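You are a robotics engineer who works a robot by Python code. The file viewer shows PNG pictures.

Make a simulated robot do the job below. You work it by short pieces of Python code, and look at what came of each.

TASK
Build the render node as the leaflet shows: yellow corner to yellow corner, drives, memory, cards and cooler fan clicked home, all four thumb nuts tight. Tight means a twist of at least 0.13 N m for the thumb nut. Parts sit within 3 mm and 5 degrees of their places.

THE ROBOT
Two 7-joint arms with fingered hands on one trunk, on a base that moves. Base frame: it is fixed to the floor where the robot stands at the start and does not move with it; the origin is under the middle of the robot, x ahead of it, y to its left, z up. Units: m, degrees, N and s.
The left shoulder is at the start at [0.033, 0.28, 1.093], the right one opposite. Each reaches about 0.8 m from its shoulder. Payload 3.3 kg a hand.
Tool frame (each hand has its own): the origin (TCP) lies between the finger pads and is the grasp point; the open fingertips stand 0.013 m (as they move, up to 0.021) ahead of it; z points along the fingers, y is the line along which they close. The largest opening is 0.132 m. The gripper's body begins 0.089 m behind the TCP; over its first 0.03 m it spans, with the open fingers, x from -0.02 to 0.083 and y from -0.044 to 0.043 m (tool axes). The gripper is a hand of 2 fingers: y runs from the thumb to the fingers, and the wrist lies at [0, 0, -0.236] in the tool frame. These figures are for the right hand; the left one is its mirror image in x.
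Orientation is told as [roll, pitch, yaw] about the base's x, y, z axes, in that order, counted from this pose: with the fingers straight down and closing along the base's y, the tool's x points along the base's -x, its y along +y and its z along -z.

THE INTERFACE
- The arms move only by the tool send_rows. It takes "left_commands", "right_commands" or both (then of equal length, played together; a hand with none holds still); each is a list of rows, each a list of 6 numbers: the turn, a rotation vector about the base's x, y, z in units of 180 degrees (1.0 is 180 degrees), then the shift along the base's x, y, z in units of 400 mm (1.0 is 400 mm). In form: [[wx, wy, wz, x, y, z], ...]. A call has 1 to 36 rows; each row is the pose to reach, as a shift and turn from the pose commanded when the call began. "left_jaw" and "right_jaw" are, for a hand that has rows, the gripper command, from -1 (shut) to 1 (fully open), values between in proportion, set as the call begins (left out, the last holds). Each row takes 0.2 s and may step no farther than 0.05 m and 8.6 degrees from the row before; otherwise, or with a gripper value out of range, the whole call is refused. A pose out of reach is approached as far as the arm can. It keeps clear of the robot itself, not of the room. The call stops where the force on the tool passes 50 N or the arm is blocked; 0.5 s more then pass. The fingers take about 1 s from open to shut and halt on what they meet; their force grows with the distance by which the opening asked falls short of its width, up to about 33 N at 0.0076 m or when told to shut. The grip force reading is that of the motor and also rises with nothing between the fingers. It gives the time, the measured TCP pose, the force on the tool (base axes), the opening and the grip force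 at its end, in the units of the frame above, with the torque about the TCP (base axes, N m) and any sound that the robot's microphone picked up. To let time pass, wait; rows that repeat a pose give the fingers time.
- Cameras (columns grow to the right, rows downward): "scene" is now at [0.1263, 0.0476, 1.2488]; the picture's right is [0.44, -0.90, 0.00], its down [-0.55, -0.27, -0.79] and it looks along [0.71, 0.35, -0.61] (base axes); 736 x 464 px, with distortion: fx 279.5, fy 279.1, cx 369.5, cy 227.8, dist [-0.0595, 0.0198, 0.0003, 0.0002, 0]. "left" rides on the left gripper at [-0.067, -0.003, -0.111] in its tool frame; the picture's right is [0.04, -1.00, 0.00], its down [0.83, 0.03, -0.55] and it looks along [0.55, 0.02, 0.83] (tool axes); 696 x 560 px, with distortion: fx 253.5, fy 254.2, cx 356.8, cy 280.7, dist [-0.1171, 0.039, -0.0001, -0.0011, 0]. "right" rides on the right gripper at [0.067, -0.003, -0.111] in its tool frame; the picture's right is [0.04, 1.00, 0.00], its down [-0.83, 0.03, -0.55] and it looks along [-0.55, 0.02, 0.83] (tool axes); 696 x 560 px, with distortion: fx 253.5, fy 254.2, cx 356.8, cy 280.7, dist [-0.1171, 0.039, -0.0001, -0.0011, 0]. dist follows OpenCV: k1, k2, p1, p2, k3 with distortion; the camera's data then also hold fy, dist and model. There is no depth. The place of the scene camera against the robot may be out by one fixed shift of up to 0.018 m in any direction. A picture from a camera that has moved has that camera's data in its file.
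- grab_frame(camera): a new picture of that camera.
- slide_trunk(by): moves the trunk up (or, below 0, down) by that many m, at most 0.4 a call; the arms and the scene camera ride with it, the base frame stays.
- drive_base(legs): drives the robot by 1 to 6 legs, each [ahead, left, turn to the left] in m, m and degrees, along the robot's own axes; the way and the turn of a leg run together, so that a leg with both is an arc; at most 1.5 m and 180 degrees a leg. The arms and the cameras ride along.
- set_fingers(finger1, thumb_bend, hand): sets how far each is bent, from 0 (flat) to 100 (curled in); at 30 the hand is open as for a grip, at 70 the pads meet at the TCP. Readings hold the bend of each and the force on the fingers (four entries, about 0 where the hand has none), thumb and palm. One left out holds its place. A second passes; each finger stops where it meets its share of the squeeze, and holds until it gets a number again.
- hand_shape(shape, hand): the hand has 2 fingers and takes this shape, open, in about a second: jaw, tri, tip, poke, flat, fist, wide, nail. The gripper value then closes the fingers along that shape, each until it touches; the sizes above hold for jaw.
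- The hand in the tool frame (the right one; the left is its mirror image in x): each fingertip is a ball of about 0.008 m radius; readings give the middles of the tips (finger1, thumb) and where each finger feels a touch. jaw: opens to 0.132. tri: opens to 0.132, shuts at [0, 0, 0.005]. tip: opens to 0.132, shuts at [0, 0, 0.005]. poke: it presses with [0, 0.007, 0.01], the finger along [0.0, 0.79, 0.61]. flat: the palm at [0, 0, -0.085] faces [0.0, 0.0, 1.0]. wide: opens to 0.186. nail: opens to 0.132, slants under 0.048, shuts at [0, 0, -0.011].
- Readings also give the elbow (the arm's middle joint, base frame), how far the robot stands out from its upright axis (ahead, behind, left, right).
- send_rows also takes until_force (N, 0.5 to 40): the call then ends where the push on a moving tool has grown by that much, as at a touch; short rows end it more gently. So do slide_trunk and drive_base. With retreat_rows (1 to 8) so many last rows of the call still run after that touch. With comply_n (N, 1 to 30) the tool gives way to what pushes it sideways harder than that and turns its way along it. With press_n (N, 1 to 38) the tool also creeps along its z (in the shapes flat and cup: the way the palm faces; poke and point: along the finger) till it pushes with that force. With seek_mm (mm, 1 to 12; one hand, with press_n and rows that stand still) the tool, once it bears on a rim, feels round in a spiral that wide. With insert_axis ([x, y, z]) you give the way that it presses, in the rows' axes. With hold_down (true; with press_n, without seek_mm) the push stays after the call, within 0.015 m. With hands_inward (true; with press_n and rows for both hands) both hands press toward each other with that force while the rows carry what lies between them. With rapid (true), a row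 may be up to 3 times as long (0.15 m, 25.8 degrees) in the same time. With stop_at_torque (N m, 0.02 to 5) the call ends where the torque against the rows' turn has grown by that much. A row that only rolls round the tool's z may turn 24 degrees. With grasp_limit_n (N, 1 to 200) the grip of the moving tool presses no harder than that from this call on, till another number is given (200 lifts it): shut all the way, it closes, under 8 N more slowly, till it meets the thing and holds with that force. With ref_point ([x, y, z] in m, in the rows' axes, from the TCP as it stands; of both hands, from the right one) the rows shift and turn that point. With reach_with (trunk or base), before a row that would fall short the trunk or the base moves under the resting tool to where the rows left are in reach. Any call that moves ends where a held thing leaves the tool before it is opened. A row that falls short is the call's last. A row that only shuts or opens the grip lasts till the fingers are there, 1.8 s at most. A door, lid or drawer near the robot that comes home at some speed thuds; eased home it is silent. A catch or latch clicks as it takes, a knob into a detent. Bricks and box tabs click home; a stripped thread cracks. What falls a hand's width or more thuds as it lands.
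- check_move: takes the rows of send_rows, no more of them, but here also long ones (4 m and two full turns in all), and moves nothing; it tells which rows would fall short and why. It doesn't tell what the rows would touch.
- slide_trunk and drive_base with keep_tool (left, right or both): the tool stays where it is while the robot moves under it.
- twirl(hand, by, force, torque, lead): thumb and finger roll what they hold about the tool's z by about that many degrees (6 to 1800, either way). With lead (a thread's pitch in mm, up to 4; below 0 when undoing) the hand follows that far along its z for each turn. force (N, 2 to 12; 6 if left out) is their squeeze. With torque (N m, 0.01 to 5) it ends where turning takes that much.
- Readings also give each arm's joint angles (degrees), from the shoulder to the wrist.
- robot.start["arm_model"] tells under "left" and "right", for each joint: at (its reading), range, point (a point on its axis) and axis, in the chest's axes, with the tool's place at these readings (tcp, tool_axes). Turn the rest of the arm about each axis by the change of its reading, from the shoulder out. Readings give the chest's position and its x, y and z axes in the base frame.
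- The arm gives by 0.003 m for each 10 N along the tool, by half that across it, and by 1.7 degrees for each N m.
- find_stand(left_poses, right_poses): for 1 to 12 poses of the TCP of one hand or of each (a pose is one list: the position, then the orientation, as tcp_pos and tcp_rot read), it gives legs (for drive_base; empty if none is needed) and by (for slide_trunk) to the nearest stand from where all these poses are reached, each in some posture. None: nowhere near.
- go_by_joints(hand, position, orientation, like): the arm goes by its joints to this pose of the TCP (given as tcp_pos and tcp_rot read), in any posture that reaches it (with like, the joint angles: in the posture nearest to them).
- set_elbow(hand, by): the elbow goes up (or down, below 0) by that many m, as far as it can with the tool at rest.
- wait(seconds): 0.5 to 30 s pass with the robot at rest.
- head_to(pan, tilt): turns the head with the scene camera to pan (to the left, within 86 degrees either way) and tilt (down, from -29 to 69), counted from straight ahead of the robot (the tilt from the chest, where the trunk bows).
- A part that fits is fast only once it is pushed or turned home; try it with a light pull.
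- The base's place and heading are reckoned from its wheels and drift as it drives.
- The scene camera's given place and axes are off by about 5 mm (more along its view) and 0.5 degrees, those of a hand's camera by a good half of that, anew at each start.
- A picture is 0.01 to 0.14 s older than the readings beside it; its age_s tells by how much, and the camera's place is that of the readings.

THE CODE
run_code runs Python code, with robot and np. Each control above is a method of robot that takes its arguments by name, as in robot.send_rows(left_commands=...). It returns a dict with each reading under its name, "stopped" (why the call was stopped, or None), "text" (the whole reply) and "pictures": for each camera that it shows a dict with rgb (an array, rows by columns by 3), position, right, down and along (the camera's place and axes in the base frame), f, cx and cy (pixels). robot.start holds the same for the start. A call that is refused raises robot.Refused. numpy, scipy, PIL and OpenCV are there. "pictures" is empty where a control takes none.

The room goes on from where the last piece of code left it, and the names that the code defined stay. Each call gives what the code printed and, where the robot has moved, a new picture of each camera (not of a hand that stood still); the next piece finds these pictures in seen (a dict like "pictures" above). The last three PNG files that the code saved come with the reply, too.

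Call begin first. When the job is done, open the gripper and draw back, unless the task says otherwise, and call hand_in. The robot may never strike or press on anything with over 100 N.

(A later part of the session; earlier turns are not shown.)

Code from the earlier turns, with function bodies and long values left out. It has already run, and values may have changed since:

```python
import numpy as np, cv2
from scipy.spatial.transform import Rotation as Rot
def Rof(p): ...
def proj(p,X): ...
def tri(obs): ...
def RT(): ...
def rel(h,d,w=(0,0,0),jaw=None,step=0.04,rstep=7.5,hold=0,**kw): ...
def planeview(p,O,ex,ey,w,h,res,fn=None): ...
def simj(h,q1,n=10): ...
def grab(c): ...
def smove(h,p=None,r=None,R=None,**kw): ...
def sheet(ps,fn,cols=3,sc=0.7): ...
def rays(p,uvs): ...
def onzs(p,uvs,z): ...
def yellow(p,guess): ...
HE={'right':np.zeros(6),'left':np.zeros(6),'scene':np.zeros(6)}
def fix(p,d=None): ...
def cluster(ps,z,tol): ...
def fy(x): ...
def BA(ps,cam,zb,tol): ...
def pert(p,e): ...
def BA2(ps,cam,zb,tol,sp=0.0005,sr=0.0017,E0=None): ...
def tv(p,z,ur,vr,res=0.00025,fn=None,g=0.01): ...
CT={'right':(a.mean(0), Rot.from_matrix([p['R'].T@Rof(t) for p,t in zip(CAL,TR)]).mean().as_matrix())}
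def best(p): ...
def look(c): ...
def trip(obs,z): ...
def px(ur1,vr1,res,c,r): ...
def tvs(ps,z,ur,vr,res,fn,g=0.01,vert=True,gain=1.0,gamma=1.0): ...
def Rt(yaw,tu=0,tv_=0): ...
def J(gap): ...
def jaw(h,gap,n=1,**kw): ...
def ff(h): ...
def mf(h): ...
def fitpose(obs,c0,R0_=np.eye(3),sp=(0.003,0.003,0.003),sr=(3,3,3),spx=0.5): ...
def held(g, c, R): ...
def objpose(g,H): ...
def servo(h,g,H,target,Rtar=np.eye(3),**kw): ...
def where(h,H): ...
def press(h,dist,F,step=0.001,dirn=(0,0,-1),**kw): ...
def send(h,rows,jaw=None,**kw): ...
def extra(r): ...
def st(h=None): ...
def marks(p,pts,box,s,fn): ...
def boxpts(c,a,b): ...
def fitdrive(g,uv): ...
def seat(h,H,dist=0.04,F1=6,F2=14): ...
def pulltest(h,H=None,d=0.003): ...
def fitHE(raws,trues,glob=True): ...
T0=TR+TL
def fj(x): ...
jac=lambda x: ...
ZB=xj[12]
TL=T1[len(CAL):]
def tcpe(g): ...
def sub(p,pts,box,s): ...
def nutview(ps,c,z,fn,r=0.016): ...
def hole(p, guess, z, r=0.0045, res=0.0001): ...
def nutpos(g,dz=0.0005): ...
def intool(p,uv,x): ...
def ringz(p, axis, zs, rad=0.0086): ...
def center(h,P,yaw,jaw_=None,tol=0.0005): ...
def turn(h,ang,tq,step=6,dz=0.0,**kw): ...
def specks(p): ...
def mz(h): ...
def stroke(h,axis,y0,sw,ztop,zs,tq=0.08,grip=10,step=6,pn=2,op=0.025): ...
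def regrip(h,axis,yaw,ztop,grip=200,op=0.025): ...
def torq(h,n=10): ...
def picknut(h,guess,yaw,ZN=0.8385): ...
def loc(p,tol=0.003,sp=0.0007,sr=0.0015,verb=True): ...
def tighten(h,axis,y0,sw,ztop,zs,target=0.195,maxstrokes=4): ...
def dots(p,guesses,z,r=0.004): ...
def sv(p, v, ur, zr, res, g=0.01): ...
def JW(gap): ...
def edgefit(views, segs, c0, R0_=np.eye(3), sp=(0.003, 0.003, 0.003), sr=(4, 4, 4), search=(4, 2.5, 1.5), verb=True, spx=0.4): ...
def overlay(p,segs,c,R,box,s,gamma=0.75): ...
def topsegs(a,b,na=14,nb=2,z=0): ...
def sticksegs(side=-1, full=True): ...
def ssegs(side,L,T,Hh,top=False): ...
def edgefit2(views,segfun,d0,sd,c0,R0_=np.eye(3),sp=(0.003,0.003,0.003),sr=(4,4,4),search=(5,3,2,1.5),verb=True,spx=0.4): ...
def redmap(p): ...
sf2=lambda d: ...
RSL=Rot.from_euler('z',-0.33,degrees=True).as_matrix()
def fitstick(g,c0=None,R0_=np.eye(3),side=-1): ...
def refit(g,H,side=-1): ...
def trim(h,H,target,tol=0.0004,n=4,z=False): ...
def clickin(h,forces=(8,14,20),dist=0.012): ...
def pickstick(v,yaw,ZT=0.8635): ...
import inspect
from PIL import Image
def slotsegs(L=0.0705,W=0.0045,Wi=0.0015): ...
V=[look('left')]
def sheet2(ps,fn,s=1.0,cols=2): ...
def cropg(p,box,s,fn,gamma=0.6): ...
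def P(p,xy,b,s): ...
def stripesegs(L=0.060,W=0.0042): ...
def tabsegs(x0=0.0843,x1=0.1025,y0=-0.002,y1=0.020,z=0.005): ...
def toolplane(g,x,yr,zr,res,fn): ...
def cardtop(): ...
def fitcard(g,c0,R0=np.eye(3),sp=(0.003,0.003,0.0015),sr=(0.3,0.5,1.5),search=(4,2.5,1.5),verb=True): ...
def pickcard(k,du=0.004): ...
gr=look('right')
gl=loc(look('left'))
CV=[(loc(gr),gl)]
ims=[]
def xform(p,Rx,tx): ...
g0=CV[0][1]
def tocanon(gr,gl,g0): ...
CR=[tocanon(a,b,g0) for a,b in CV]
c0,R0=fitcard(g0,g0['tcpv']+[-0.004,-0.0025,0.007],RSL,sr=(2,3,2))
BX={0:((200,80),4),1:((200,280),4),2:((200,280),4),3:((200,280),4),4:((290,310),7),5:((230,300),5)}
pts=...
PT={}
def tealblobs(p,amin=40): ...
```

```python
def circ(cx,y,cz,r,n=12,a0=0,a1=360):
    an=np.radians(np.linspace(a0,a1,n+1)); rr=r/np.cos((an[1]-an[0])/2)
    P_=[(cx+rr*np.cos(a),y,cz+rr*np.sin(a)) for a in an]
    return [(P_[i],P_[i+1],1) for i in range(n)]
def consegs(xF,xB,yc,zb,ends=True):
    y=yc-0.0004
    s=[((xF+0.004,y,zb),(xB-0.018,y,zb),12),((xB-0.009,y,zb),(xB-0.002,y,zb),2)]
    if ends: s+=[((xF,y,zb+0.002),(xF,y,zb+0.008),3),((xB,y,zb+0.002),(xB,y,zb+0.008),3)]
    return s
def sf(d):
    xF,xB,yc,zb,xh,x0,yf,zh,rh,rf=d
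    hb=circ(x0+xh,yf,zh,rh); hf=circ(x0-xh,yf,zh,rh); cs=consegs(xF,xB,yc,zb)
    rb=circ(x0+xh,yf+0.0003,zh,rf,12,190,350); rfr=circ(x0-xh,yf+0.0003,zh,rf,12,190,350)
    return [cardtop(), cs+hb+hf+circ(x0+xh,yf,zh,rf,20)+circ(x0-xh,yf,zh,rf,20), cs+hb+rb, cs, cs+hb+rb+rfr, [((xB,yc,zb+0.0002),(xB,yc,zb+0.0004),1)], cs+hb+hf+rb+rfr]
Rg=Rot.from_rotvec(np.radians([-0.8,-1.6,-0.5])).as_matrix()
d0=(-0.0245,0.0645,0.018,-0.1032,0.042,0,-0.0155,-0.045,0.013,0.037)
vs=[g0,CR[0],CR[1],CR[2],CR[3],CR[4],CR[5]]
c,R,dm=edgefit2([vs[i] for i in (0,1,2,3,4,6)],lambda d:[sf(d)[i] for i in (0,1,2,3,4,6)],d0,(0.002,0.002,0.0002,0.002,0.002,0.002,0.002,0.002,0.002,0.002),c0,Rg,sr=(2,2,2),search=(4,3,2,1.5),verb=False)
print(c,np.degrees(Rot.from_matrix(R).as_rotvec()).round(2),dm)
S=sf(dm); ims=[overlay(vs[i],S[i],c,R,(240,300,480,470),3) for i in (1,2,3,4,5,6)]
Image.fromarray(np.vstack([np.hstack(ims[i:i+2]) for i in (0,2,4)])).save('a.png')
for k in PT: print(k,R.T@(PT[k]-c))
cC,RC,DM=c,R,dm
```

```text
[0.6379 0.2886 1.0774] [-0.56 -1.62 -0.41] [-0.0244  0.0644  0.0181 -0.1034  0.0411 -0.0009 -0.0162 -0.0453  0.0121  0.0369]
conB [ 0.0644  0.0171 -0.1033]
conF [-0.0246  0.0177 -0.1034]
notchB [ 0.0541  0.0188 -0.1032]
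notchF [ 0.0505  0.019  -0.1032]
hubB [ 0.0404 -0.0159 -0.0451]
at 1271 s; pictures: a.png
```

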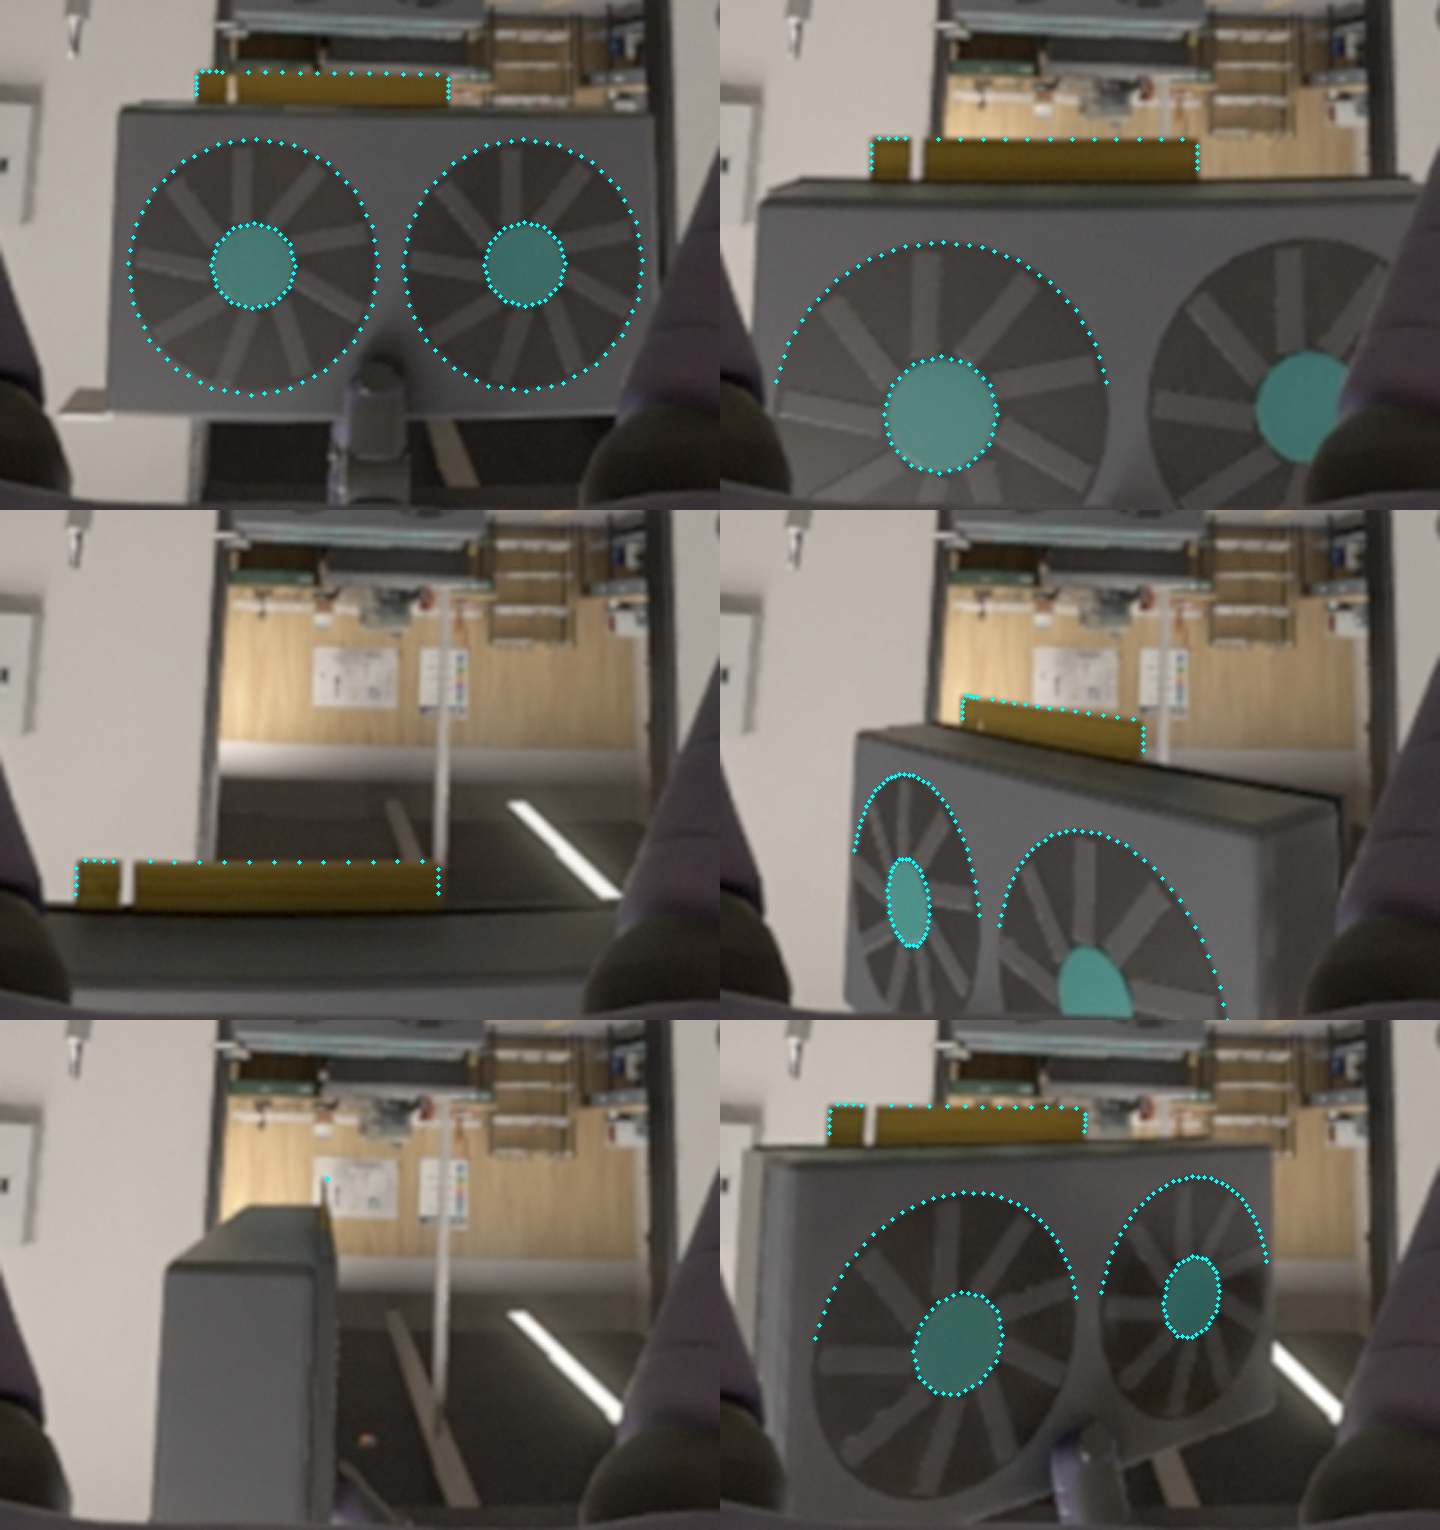

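```python
VL=[loc(V[0]),loc(V[4]),loc(V[5])]+[loc(t,verb=False) for t in TL]
for i,t in enumerate(VL): print(i,t['position'].round(3),end='; ')
print()
def slotseg(L,W):
    return [((-L*.85,W,0),(L*.85,W,0),14),((-L*.85,-W,0),(L*.85,-W,0),14),((-L,-W*.5,0),(-L,W*.5,0),3),((L,-W*.5,0),(L,W*.5,0),3)]
PS={1:0.2313,2:0.2957,3:0.360}
# views most nearly above each slot
for k,v in PS.items():
    d=[abs(t['position'][1]-v)/(t['position'][2]-0.85) for t in VL]; print(k,np.argsort(d)[:4],np.sort(d)[:4].round(2))
```

```text
loc n=11/12 rms=0.12 [-0.92 -0.58 -0.77] [ 0.05  0.03 -0.06]
loc n=22/22 rms=0.10 [-1.83 -1.37 -1.09] [ 0.01 -0.02 -0.07]
loc n=35/36 rms=0.09 [-1.06 -1.22 -0.12] [-0.03  0.02 -0.14]
0 [0.651 0.536 1.14 ]; 1 [0.804 0.528 1.131]; 2 [0.707 0.48  1.095]; 3 [0.753 0.318 1.15 ]; 4 [0.736 0.268 1.07 ]; 5 [0.694 0.248 1.095]; 6 [0.696 0.294 1.062]; 7 [0.64  0.317 1.06 ]; 8 [0.641 0.339 1.053]; 9 [0.604 0.317 1.07 ]; 10 [0.582 0.282 1.06 ]; 11 [0.582 0.311 1.056]; 12 [0.651 0.346 1.04 ]; 13 [0.735 0.299 1.039]; 14 [0.709 0.245 1.07 ]; 
1 [14  5  4 10] [0.06 0.07 0.17 0.24]
2 [ 6 13 10  3] [0.01 0.02 0.07 0.07]
3 [12  8  3  9] [0.07 0.1  0.14 0.2 ]
at 1271 s; pictures: none, as the robot has not moved
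```

```python
ZS_=ZB+0.011
def tvim(p,z,ur,vr,res,g=0.005):
    tvs([p],z,ur,vr,res,'tmp.png',g=g); return np.array(Image.open('tmp.png').convert('RGB'))
ims=[]
for k,ids in {1:(14,5),2:(6,13),3:(12,8)}.items():
    for i in ids: ims.append(tvim(VL[i],ZS_,(0.645,0.76),(round(PS[k],3)-0.011,round(PS[k],3)+0.011),0.0001))
h=min(i.shape[0] for i in ims); Image.fromarray(np.hstack([i[:h] for i in ims])).save('a.png')
import os; os.remove('tmp.png')
```

```text
at 1271 s; pictures: a.png
```

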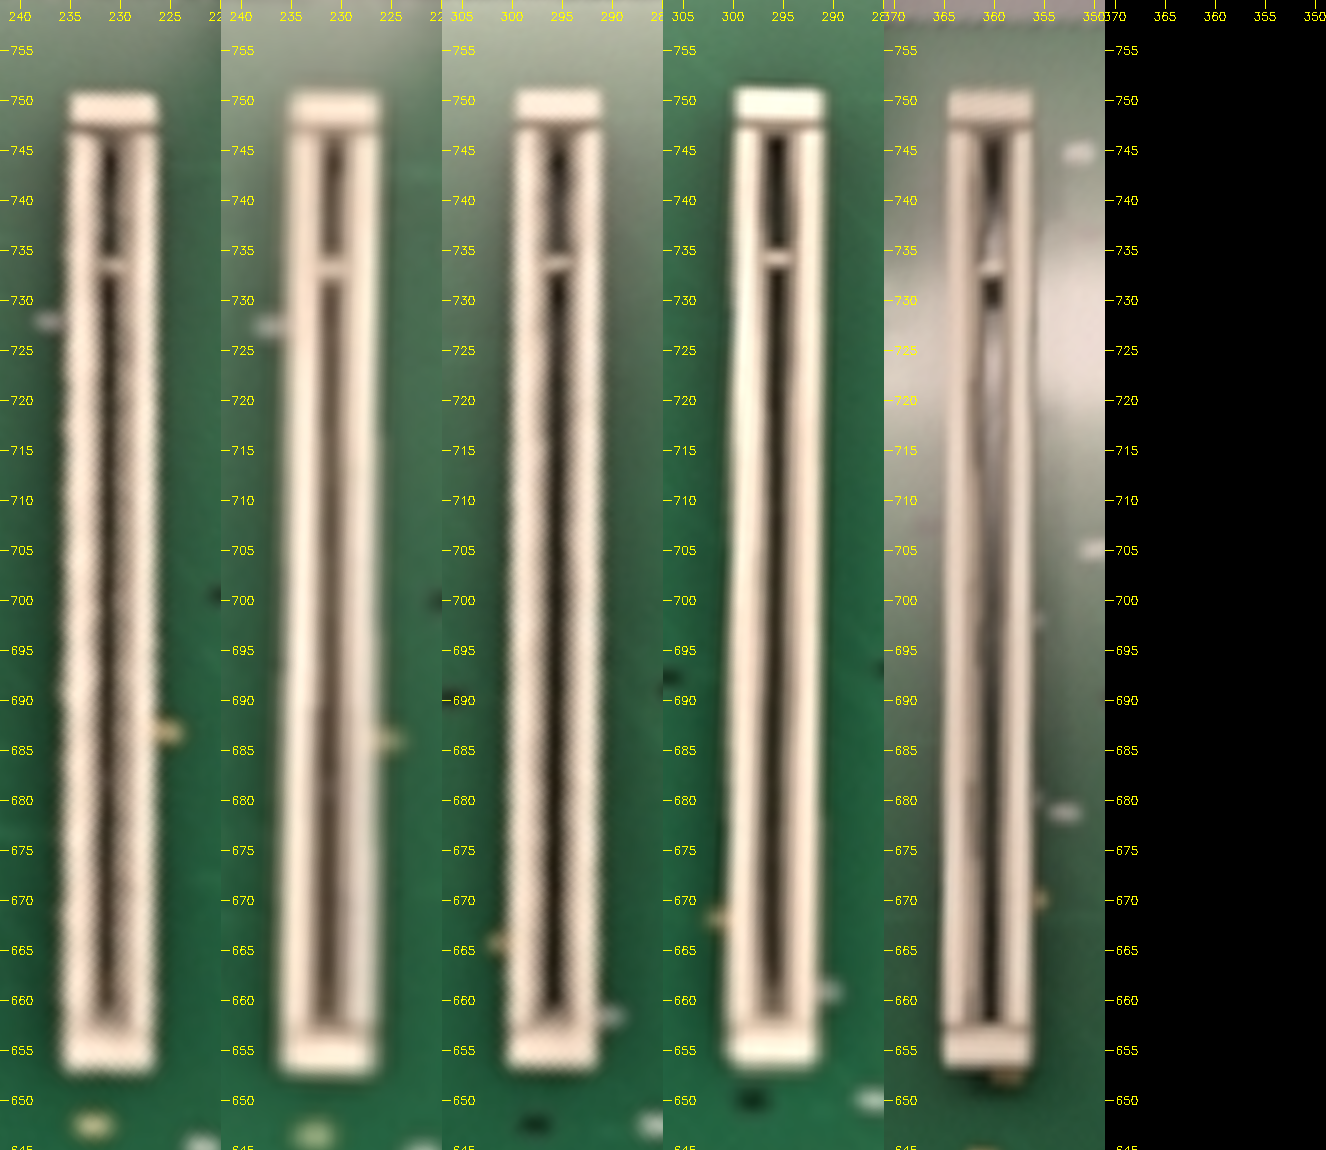

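```python
PSL={1:np.array([0.7017,0.2309]),2:np.array([0.7021,0.2957]),3:np.array([0.7023,0.3605])}
CON=np.array([(DM[0]+DM[1])/2,0.018,DM[3]]); print(CON)
H=held(g0,cC+RC@CON,RC)
def fanface(full=True):
    xF,xB,yc,zb,xh,x0,yf,zh,rh,rf=DM
    s=circ(x0+xh,yf,zh,rh)+circ(x0-xh,yf,zh,rh)
    if full: s+=circ(x0+xh,yf,zh,rf,20)+circ(x0-xh,yf,zh,rf,20)
    return s
def fitboth(gl,gr,H,con=False,verb=True):
    c,R=objpose(gl,H); c=c-R@CON
    sr_=fanface()+(consegs(*DM[:4]) if con else [])
    c2,R2,_=edgefit2([gl,gr],lambda d:[cardtop(),sr_],(0,),(1,),c,R,sp=(0.002,)*3,sr=(1.5,1.5,1.5),search=(3,2,1.5),verb=False)
    if verb: print('both: con',c2+R2@CON,'rot',np.degrees(Rot.from_matrix(R2).as_rotvec()).round(2),' held',c+R@CON,np.degrees(Rot.from_matrix(R).as_rotvec()).round(2))
    return held(gl,c2+R2@CON,R2)
smove('left',(0.66,0.345,1.06),R=Rt(-0.3,0.3,1.5),step=0.015,rstep=4); 
smove('left',(0.672,0.345,0.985),R=Rt(-0.3,0.3,1.5),step=0.012,hold=2); st('left')
smove('right',(0.665,0.24,0.92),R=Rt(90,45),step=0.015,hold=2); st('right')
gl=loc(look('left')); gr=loc(look('right')); H2=fitboth(gl,gr,H,True)
c,R=objpose(gl,H)
Image.fromarray(overlay(gr,fanface()+consegs(*DM[:4]),c-R@CON,R,(200,180,480,400),4)).save('a.png')
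```

```text
[ 0.02    0.018  -0.1034]
left p [0.6706 0.3432 0.9852] rpy [ 0.2  1.4 -0.3] F [-0.6 -0.1 -3.8] M [-0.02 -0.    0.  ] gap 0.0314 g 30.2 q [104, 20, -126, 118, -57, -1, -87]
right p [0.6633 0.2395 0.9186] rpy [  0.2 -45.2  89.7] F [-0.1 -0.5 -0.3] M [ 0.02  0.05 -0.03] gap 0.132 g 0.1 q [61, 12, -104, 90, -25, -10, -30]
loc: few matches 0
loc: few matches 0
Traceback (most recent call last):
  File "code158", line 18, in <module>
    gl=loc(look('left')); gr=loc(look('right')); H2=fitboth(gl,gr,H,True)
                                                    ~~~~~~~^^^^^^^^^^^^^^
  File "code158", line 12, in fitboth
    c2,R2,_=edgefit2([gl,gr],lambda d:[cardtop(),sr_],(0,),(1,),c,R,sp=(0.002,)*3,sr=(1.5,1.5,1.5),search=(3,2,1.5),verb=False)
            ~~~~~~~~^^^^^^^^^^^^^^^^^^^^^^^^^^^^^^^^^^^^^^^^^^^^^^^^^^^^^^^^^^^^^^^^^^^^^^^^^^^^^^^^^^^^^^^^^^^^^^^^^^^^^^^^^^^
  File "code118", line 22, in edgefit2
    I=np.array(I); meas.append((p,I,nn[I],np.array(Q),ID[I]))
                                    ~~^^^
IndexError: arrays used as indices must be of integer (or boolean) type
at 1278 s; pictures: scene, right, left
```

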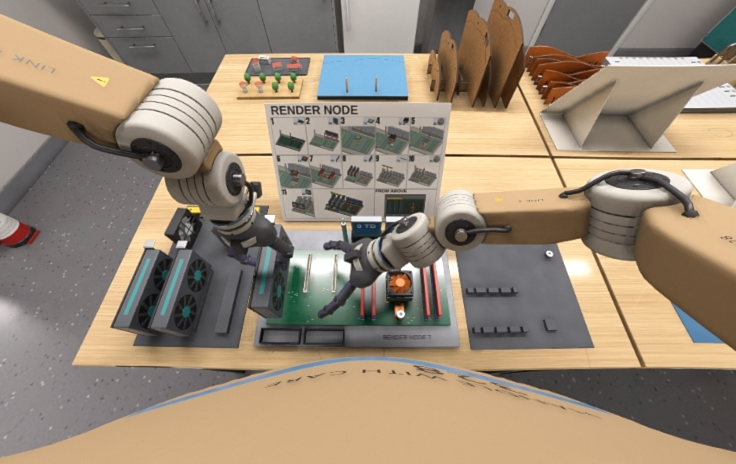

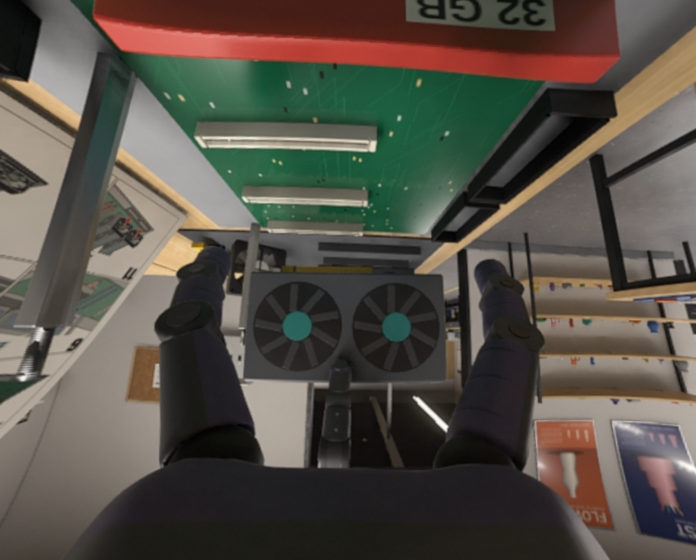

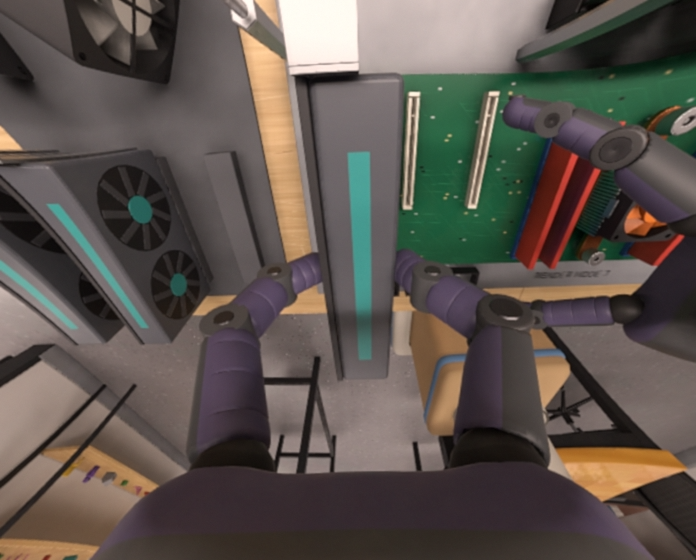

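```python
print(gl['position'],gl['tcp'],CT)
def used(f,seen=None):
    seen=set() if seen is None else seen
    co=[f.__code__]
    while co:
        c_=co.pop()
        for n in c_.co_names:
            if n in globals() and n not in seen:
                seen.add(n)
                if inspect.isfunction(globals()[n]) and globals()[n].__globals__ is globals(): used(globals()[n],seen)
        co+=[k for k in c_.co_consts if inspect.iscode(k)]
    return seen
allu=set()
for n,f in list(globals().items()):
    if inspect.isfunction(f) and f.__globals__ is globals(): allu|=used(f)
print(sorted(n for n in allu if not inspect.isfunction(globals()[n]) and not inspect.ismodule(globals()[n])))
print(sorted(n for n in used(look) if not inspect.isfunction(globals()[n])))
```

```text
[0.6915 0.3386 1.0178] [0.6706 0.3436 0.9851] {'right': (array([ 0.0678, -0.0005, -0.1115]), array([[ 0.0486, -0.831 , -0.5541],
       [ 0.9988,  0.043 ,  0.0231],
       [ 0.0046, -0.5546,  0.8321]])), 'left': (array([-0.0663, -0.0013, -0.1104]), array([[ 0.0363,  0.833 ,  0.552 ],
       [-0.9993,  0.0305,  0.0196],
       [-0.0006, -0.5524,  0.8336]]))}
['ALL', 'AM', 'AX', 'CAL', 'CARD', 'CD', 'CON', 'CT', 'DM', 'HE', 'MAP', 'R0', 'RSL', 'Rot', 'SD', 'SH', 'SL', 'STH', 'Sp', 'T0', 'TH', 'Y', 'ZB', 'cur', 'grp', 'm', 'n', 'obs', 'r_', 'robot', 'x']
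['CT', 'HE', 'R0', 'Rot', 'TH', 'cur', 'np', 'robot']
at 1278 s; pictures: none, as the robot has not moved
```

```python
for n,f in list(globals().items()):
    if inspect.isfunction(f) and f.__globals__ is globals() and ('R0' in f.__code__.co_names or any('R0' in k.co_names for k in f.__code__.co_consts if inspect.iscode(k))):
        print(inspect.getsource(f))
print(T0, HE)
import linecache
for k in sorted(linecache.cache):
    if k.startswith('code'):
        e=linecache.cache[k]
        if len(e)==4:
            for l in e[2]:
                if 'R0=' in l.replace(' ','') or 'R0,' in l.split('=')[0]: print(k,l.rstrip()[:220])
```

```text
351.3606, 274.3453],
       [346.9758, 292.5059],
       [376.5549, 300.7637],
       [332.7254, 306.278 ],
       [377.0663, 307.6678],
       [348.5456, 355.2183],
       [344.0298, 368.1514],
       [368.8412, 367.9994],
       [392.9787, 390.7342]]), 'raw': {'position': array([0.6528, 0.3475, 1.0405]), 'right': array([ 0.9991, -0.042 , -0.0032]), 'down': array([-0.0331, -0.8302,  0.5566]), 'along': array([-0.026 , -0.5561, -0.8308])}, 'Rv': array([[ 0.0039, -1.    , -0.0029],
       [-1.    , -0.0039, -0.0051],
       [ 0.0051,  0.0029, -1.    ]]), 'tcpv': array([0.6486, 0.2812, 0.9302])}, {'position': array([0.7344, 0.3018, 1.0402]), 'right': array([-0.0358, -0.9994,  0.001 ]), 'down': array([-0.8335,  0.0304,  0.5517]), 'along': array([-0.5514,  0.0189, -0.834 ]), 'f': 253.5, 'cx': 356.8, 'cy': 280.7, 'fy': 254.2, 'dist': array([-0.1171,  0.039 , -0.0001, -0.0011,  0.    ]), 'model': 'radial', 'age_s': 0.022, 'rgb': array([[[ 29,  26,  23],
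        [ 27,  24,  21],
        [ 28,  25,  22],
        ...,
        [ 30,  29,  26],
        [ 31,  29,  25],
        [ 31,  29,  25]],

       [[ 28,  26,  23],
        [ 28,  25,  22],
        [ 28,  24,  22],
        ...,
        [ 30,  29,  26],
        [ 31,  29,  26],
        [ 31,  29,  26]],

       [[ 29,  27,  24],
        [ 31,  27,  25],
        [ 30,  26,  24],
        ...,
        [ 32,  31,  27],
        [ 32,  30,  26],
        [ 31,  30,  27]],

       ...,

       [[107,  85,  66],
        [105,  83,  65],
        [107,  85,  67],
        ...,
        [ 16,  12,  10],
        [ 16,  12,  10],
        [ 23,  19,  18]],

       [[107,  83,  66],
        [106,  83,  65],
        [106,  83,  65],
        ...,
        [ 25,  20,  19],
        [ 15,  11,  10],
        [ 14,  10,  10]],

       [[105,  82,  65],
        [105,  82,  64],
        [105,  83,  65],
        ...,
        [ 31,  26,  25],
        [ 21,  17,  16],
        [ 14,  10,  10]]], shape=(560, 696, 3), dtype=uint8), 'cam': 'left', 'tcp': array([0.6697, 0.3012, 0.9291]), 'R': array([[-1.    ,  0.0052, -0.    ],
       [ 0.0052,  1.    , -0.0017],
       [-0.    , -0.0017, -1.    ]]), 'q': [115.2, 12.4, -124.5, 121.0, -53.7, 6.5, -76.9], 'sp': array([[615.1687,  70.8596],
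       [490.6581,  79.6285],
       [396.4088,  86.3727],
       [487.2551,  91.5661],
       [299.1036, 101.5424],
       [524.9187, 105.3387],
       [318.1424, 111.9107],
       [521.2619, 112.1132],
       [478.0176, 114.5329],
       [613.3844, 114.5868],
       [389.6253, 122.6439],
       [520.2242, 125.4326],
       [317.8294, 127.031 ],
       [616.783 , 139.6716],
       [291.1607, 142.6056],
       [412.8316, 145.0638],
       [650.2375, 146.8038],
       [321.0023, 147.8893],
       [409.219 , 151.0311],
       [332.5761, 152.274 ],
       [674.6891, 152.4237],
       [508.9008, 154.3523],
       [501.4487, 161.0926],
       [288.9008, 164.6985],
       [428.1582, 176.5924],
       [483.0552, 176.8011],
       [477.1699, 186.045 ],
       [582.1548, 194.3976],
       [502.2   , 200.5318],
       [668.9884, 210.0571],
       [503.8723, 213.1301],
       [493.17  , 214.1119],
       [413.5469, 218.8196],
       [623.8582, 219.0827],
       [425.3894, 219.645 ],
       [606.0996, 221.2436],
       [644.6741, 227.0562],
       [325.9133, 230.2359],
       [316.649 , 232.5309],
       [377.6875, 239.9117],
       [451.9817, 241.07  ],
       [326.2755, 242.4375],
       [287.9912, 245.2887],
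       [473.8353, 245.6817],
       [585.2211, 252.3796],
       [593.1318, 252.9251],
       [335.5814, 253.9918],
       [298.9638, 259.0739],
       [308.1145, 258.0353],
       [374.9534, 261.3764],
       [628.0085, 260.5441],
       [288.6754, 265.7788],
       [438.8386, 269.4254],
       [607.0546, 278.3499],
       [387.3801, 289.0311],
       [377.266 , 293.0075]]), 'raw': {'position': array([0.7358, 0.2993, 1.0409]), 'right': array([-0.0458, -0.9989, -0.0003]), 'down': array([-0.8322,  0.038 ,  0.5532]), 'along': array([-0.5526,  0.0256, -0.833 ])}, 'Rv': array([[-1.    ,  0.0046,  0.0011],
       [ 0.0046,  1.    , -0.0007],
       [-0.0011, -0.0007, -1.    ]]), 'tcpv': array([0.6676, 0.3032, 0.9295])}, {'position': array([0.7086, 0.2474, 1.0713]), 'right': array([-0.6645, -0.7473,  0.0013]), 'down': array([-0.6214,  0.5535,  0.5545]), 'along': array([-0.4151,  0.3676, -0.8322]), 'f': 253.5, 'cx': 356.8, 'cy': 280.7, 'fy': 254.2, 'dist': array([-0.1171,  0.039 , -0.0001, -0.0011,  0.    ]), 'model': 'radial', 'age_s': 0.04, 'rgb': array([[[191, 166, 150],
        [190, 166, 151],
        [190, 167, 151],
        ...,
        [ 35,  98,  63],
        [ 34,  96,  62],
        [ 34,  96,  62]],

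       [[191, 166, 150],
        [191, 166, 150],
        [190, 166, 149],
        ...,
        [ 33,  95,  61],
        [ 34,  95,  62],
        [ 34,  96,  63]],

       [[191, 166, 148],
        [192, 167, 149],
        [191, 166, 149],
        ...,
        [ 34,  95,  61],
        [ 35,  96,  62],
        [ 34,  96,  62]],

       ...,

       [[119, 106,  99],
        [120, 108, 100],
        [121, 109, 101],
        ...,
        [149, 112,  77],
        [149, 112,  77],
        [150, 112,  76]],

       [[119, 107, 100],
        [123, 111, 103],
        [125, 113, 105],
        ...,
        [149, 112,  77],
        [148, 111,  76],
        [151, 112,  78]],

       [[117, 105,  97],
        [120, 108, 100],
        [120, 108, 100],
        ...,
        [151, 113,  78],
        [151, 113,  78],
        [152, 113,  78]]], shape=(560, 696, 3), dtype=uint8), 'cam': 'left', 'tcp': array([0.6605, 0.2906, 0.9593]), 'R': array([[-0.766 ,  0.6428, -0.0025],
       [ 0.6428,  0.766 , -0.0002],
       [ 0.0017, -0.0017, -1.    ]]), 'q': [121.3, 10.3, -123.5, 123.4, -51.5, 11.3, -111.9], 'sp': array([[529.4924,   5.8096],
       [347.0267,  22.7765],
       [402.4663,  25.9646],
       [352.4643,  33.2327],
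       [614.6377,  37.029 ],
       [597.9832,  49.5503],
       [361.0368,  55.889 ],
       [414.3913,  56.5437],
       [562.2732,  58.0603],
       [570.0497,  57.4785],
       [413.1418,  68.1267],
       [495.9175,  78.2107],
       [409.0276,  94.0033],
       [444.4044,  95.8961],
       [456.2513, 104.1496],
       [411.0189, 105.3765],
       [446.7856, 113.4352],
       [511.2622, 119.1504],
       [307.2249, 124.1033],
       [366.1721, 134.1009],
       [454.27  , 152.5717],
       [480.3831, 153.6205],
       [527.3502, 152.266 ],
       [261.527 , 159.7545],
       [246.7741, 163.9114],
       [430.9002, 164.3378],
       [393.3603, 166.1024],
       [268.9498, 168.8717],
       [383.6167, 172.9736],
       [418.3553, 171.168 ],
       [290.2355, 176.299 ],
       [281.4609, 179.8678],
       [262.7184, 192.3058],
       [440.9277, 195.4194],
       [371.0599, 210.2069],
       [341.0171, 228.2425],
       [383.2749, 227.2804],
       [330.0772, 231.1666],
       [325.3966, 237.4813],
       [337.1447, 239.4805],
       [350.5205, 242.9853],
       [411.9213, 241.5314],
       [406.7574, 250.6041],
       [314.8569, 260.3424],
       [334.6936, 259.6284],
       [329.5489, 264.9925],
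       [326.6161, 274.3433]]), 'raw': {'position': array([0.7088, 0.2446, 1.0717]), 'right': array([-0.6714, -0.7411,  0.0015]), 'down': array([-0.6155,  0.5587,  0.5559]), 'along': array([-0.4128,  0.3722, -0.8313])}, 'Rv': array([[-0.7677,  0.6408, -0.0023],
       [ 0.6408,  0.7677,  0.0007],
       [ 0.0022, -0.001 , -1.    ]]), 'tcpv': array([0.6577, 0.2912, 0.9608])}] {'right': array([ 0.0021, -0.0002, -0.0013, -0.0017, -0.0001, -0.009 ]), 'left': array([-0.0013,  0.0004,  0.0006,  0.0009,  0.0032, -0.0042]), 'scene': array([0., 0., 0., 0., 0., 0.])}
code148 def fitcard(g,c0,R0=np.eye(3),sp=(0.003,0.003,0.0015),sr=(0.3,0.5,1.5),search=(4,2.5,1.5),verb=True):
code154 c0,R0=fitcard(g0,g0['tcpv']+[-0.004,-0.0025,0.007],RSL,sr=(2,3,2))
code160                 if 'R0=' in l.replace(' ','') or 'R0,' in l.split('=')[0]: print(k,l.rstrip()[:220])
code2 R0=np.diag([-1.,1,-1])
at 1278 s; pictures: none, as the robot has not moved
```

```python
R0=np.diag([-1.,1,-1])
PROT={n:globals()[n] for n in ['AM','AX','CAL','CT','HE','R0','RSL','TH','ZB','CD','CON','DM']}
def guard():
    for n,v_ in PROT.items():
        if globals()[n] is not v_: print('restored',n); globals()[n]=v_
gl=loc(look('left')); gr=loc(look('right')); H2=fitboth(gl,gr,H,False)
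c,R=objpose(gl,H)
Image.fromarray(overlay(gr,fanface()+consegs(*DM[:4]),c-R@CON,R,(200,180,480,400),4)).save('a.png')
```

```text
loc n=25/25 rms=0.10 [-0.9  -0.47 -0.81] [ 0.02  0.04 -0.04]
loc n=21/21 rms=0.11 [0.27 1.4  0.16] [0.17 0.28 0.06]
both: con [0.688  0.3603 0.8888] rot [ 0.24 -1.42 -0.18]  held [0.6864 0.3596 0.889 ] [-0.12 -0.53 -0.35]
at 1278 s; pictures: a.png
```

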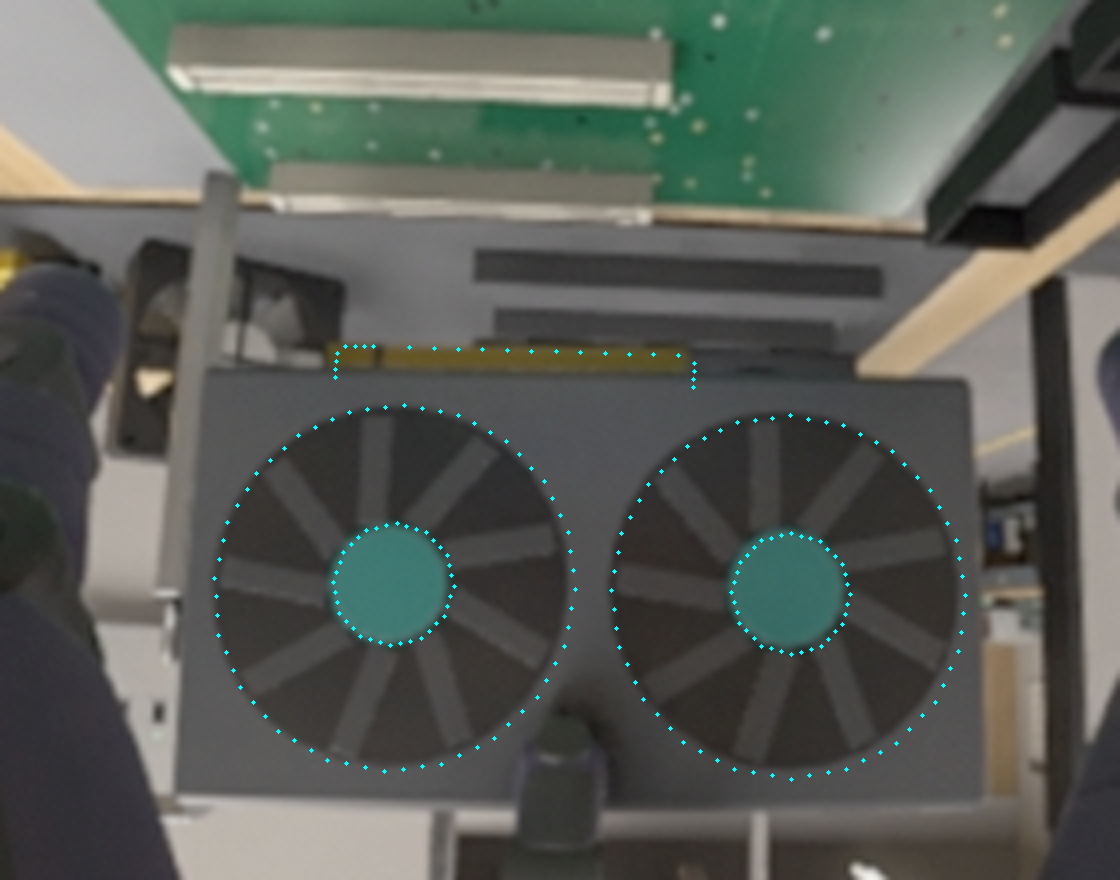

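```python
def both(H,con=False,verb=True):
    gl=loc(look('left'),verb=False); gr=loc(look('right'),verb=False); return gl,gr,fitboth(gl,gr,H,con,verb)
k=3; H=H2
servo('left',gl,H,np.r_[PSL[k],0.870],RSL,step=0.005,hold=2)
gl,gr,H=both(H)
servo('left',gl,H,np.r_[PSL[k],0.857],RSL,step=0.004,hold=2,until_force=3)
gl,gr,H=both(H); st('left')
c,R=objpose(gl,H)
sl=[((-0.049,-0.0045,0),(0.049,-0.0045,0),10),((-0.049,0.0045,0),(0.049,0.0045,0),10)]
im=overlay(gr,fanface()+consegs(*DM[:4]),c-R@CON,R,(220,190,460,370),5)
Image.fromarray(im).save('a.png'); cropg(gr,(240,205,400,260),8,'b.png')
```

```text
obj at [0.688  0.3603 0.8888] rot err [-0.23  1.42 -0.15] move [ 16.6   0.7 -18.3]
both: con [0.7035 0.3606 0.8711] rot [-0.05 -0.57 -0.16]  held [0.703  0.361  0.8713] [ 0.18 -0.25 -0.14]
obj at [0.7035 0.3606 0.8711] rot err [ 0.05  0.57 -0.17] move [ -0.3  -0.1 -14. ]
both: con [0.7033 0.361  0.8561] rot [ 0.12 -0.38 -0.6 ]  held [0.7028 0.3606 0.8558] [-0.1  -0.09 -0.61]
left p [0.6873 0.3444 0.9526] rpy [-0.   2.9 -0.8] F [ 0.1  0.4 -4.5] M [ 0.01 -0.04 -0.02] gap 0.0314 g 30.0 q [99, 18, -128, 108, -54, 0, -94]
at 1281 s; pictures: scene, left, a.png, b.png
```

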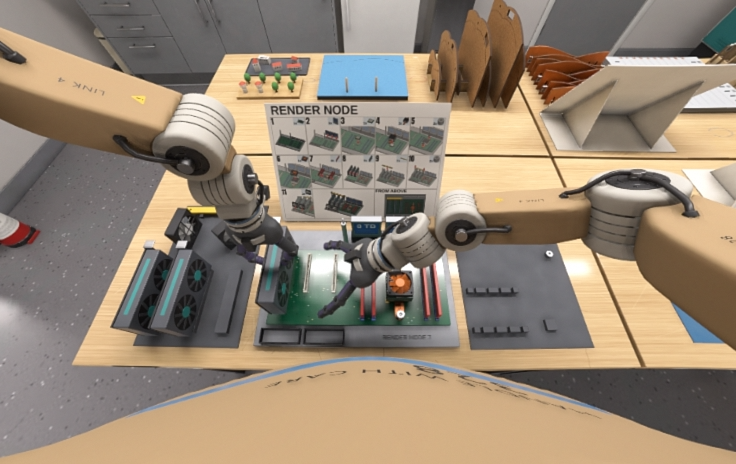

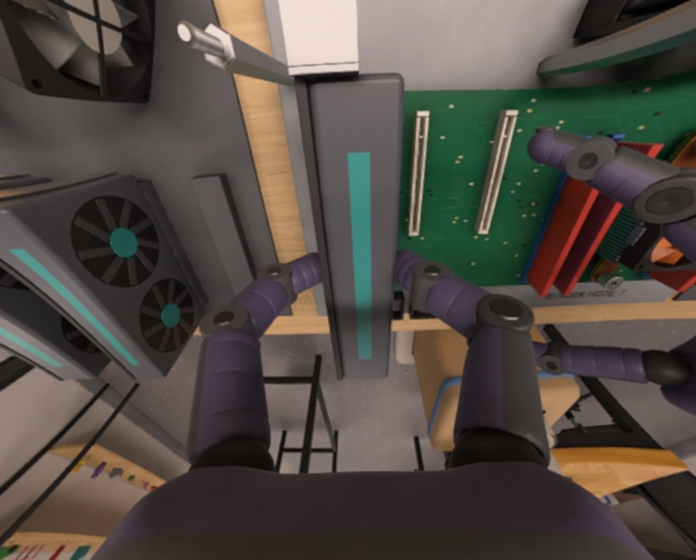

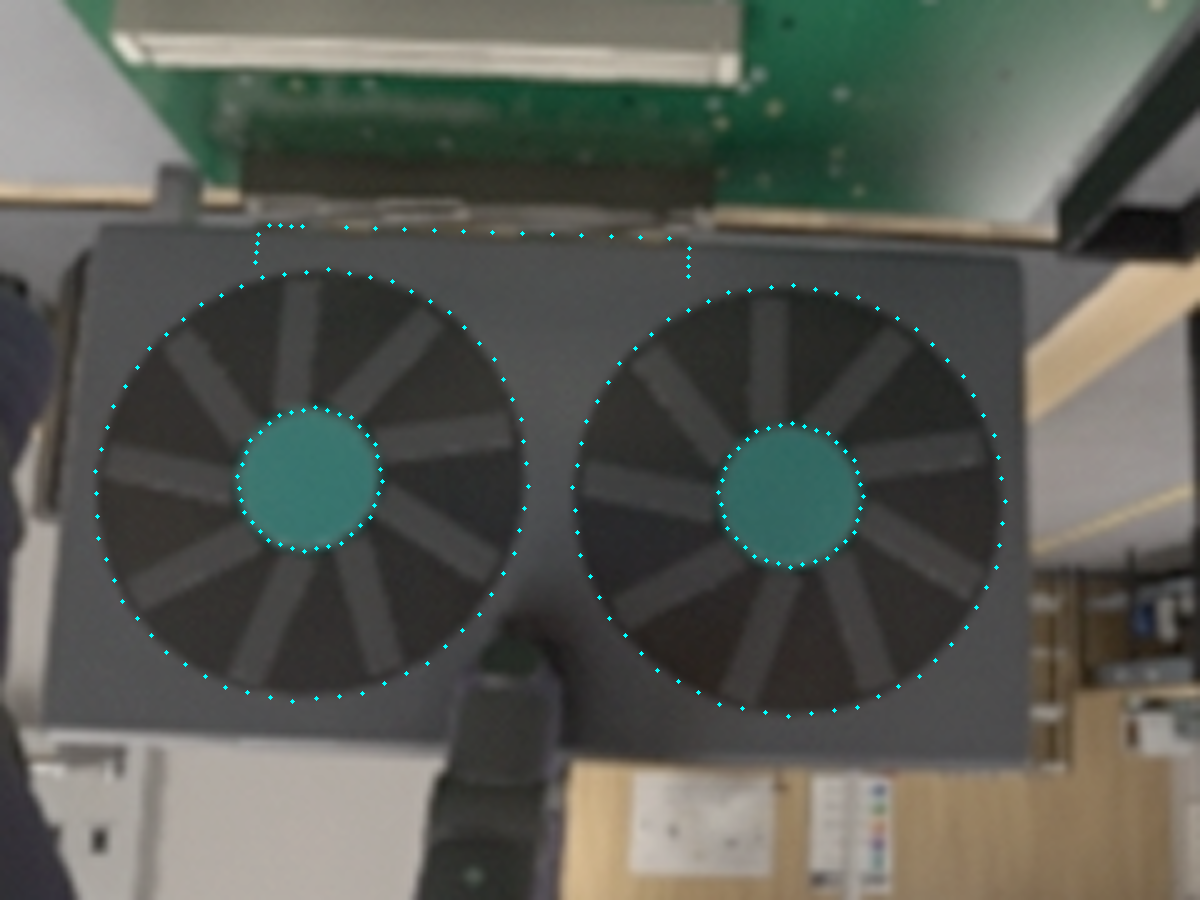

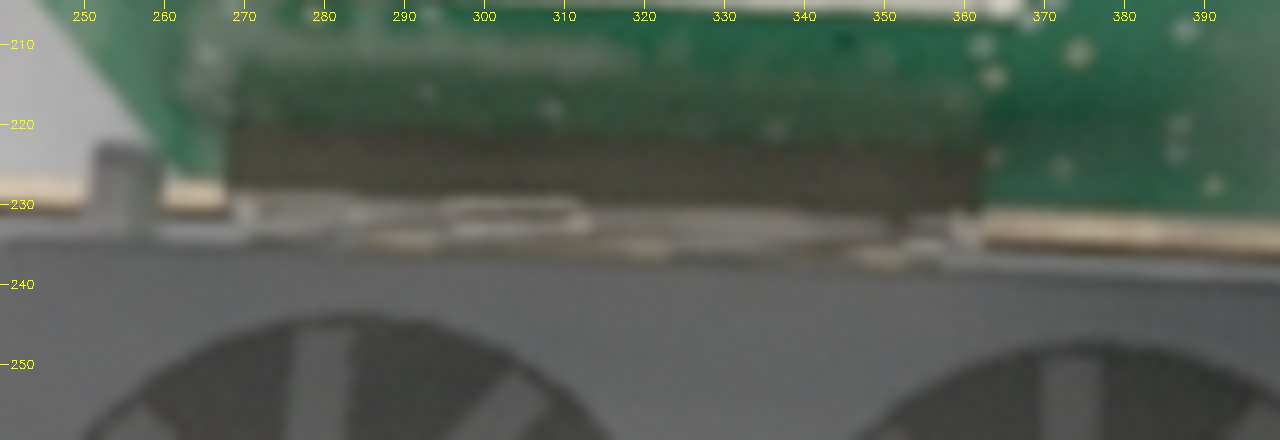

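```python
print(proj(gr,np.array([[0.7023+0.049,0.3605-0.0045,ZS_],[0.7023-0.049,0.3605-0.0045,ZS_]])))
servo('left',gl,H,np.r_[PSL[k],0.8555],RSL,step=0.004,hold=1)
for i in range(3):
    gl,gr,H=both(H); c,R=objpose(gl,H); e=np.r_[PSL[k]-c[:2],0]
    if np.abs(e).max()<0.0005: break
    rel('left',e*0.7,hold=1)
press('left',0.016,3,step=0.0008); st('left')
gl,gr,H=both(H)
```

```text
[[267.0808 229.6422]
 [363.134  232.949 ]]
obj at [0.7033 0.361  0.8561] rot err [-0.12  0.38  0.27] move [-0.3 -0.4 -0.4]
both: con [0.7007 0.3603 0.8563] rot [ 0.02  0.5  -0.19]  held [0.7012 0.3605 0.8565] [ 0.09  0.17 -0.16]
both: con [0.7023 0.3604 0.8559] rot [-0.07  0.31 -0.11]  held [0.702  0.3606 0.8558] [ 0.03  0.49 -0.13]
STOPPED stopped in row 8 (left hand): the force on the tool changed by as much as was asked; the commanded pose now li
left p [0.6877 0.3439 0.9486] rpy [ 0.1  3.4 -0.3] F [ 1.1 -1.3 -2.2] M [-0.01 -0.05  0.02] gap 0.0315 g 30.0 q [98, 18, -128, 107, -54, 1, -95]
both: con [0.7033 0.36   0.8522] rot [ 0.26 -0.37 -0.15]  held [0.7022 0.3595 0.8517] [-0.07  0.27 -0.12]
at 1284 s; pictures: scene, left
```

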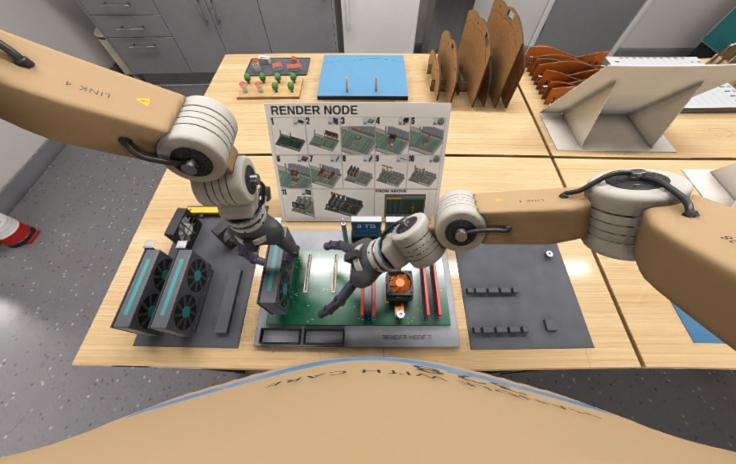

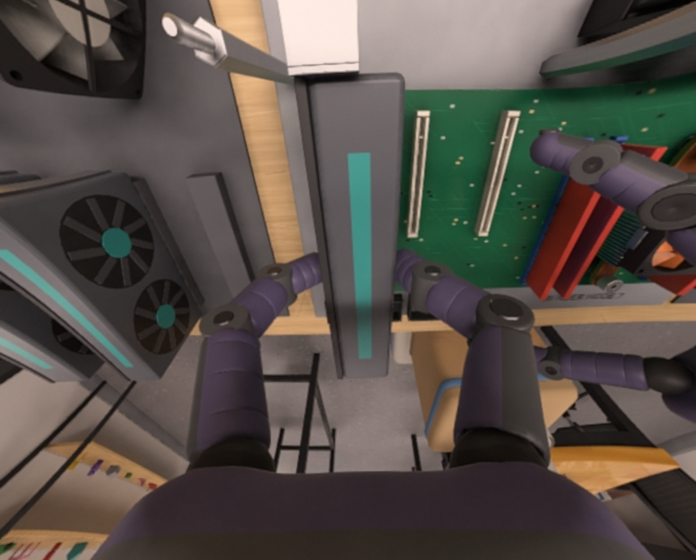

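```python
rel('left',(-0.0006,0.0003,0.0022),hold=2)
for i in range(4):
    gl,gr,H=both(H); c,R=objpose(gl,H); e=np.r_[PSL[k]-c[:2],0]
    if np.abs(e).max()<0.0004: break
    rel('left',e*0.7,hold=1)
press('left',0.014,2.5,step=0.0007); st('left')
gl,gr,H=both(H)
```

```text
both: con [0.7017 0.3607 0.8541] rot [ 0.2  0.3 -0.2]  held [0.7027 0.3608 0.8544] [ 0.24 -0.31 -0.16]
both: con [0.7019 0.3607 0.8542] rot [ 0.26  0.17 -0.16]  held [0.7018 0.3606 0.8541] [ 0.22  0.26 -0.17]
STOPPED stopped in row 9 (left hand): the force on the tool changed by as much as was asked; the commanded pose now li
left p [0.6893 0.345  0.9471] rpy [ 0.2  3.7 -0.2] F [ 0.2  0.  -4.4] M [ 0.04 -0.   -0.02] gap 0.0315 g 29.9 q [98, 18, -128, 107, -54, 1, -95]
both: con [0.7027 0.362  0.8503] rot [ 0.86  0.13 -0.22]  held [0.7026 0.3612 0.8503] [ 0.35  0.22 -0.18]
at 1288 s; pictures: scene
```

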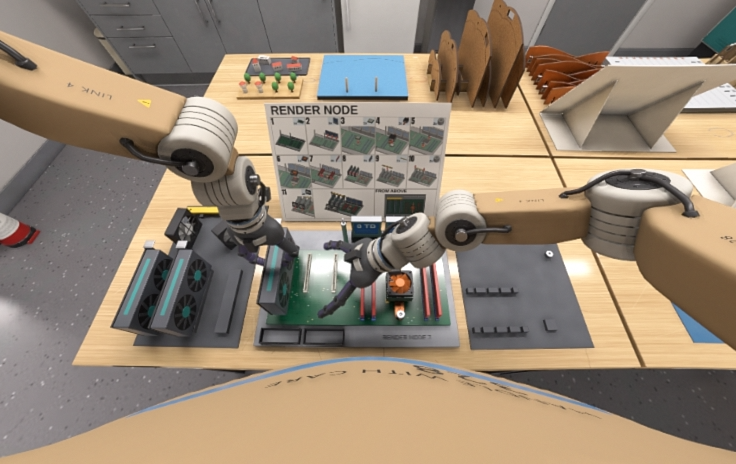

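```python
press('left',0.012,4,step=0.0007); st('left')
gl,gr,H=both(H)
```

```text
STOPPED stopped in row 16 (left hand): the force on the tool changed by as much as was asked; the commanded pose now l
left p [0.6884 0.344  0.9376] rpy [ 0.2  3.7 -0.2] F [-0.2  0.8 -2.4] M [0.08 0.02 0.02] gap 0.0315 g 30.1 q [96, 18, -128, 106, -54, 0, -96]
both: con [0.703  0.3624 0.8419] rot [ 1.31 -0.09 -0.31]  held [0.7026 0.3617 0.8418] [ 0.88  0.1  -0.21]
at 1291 s; pictures: scene, left
```

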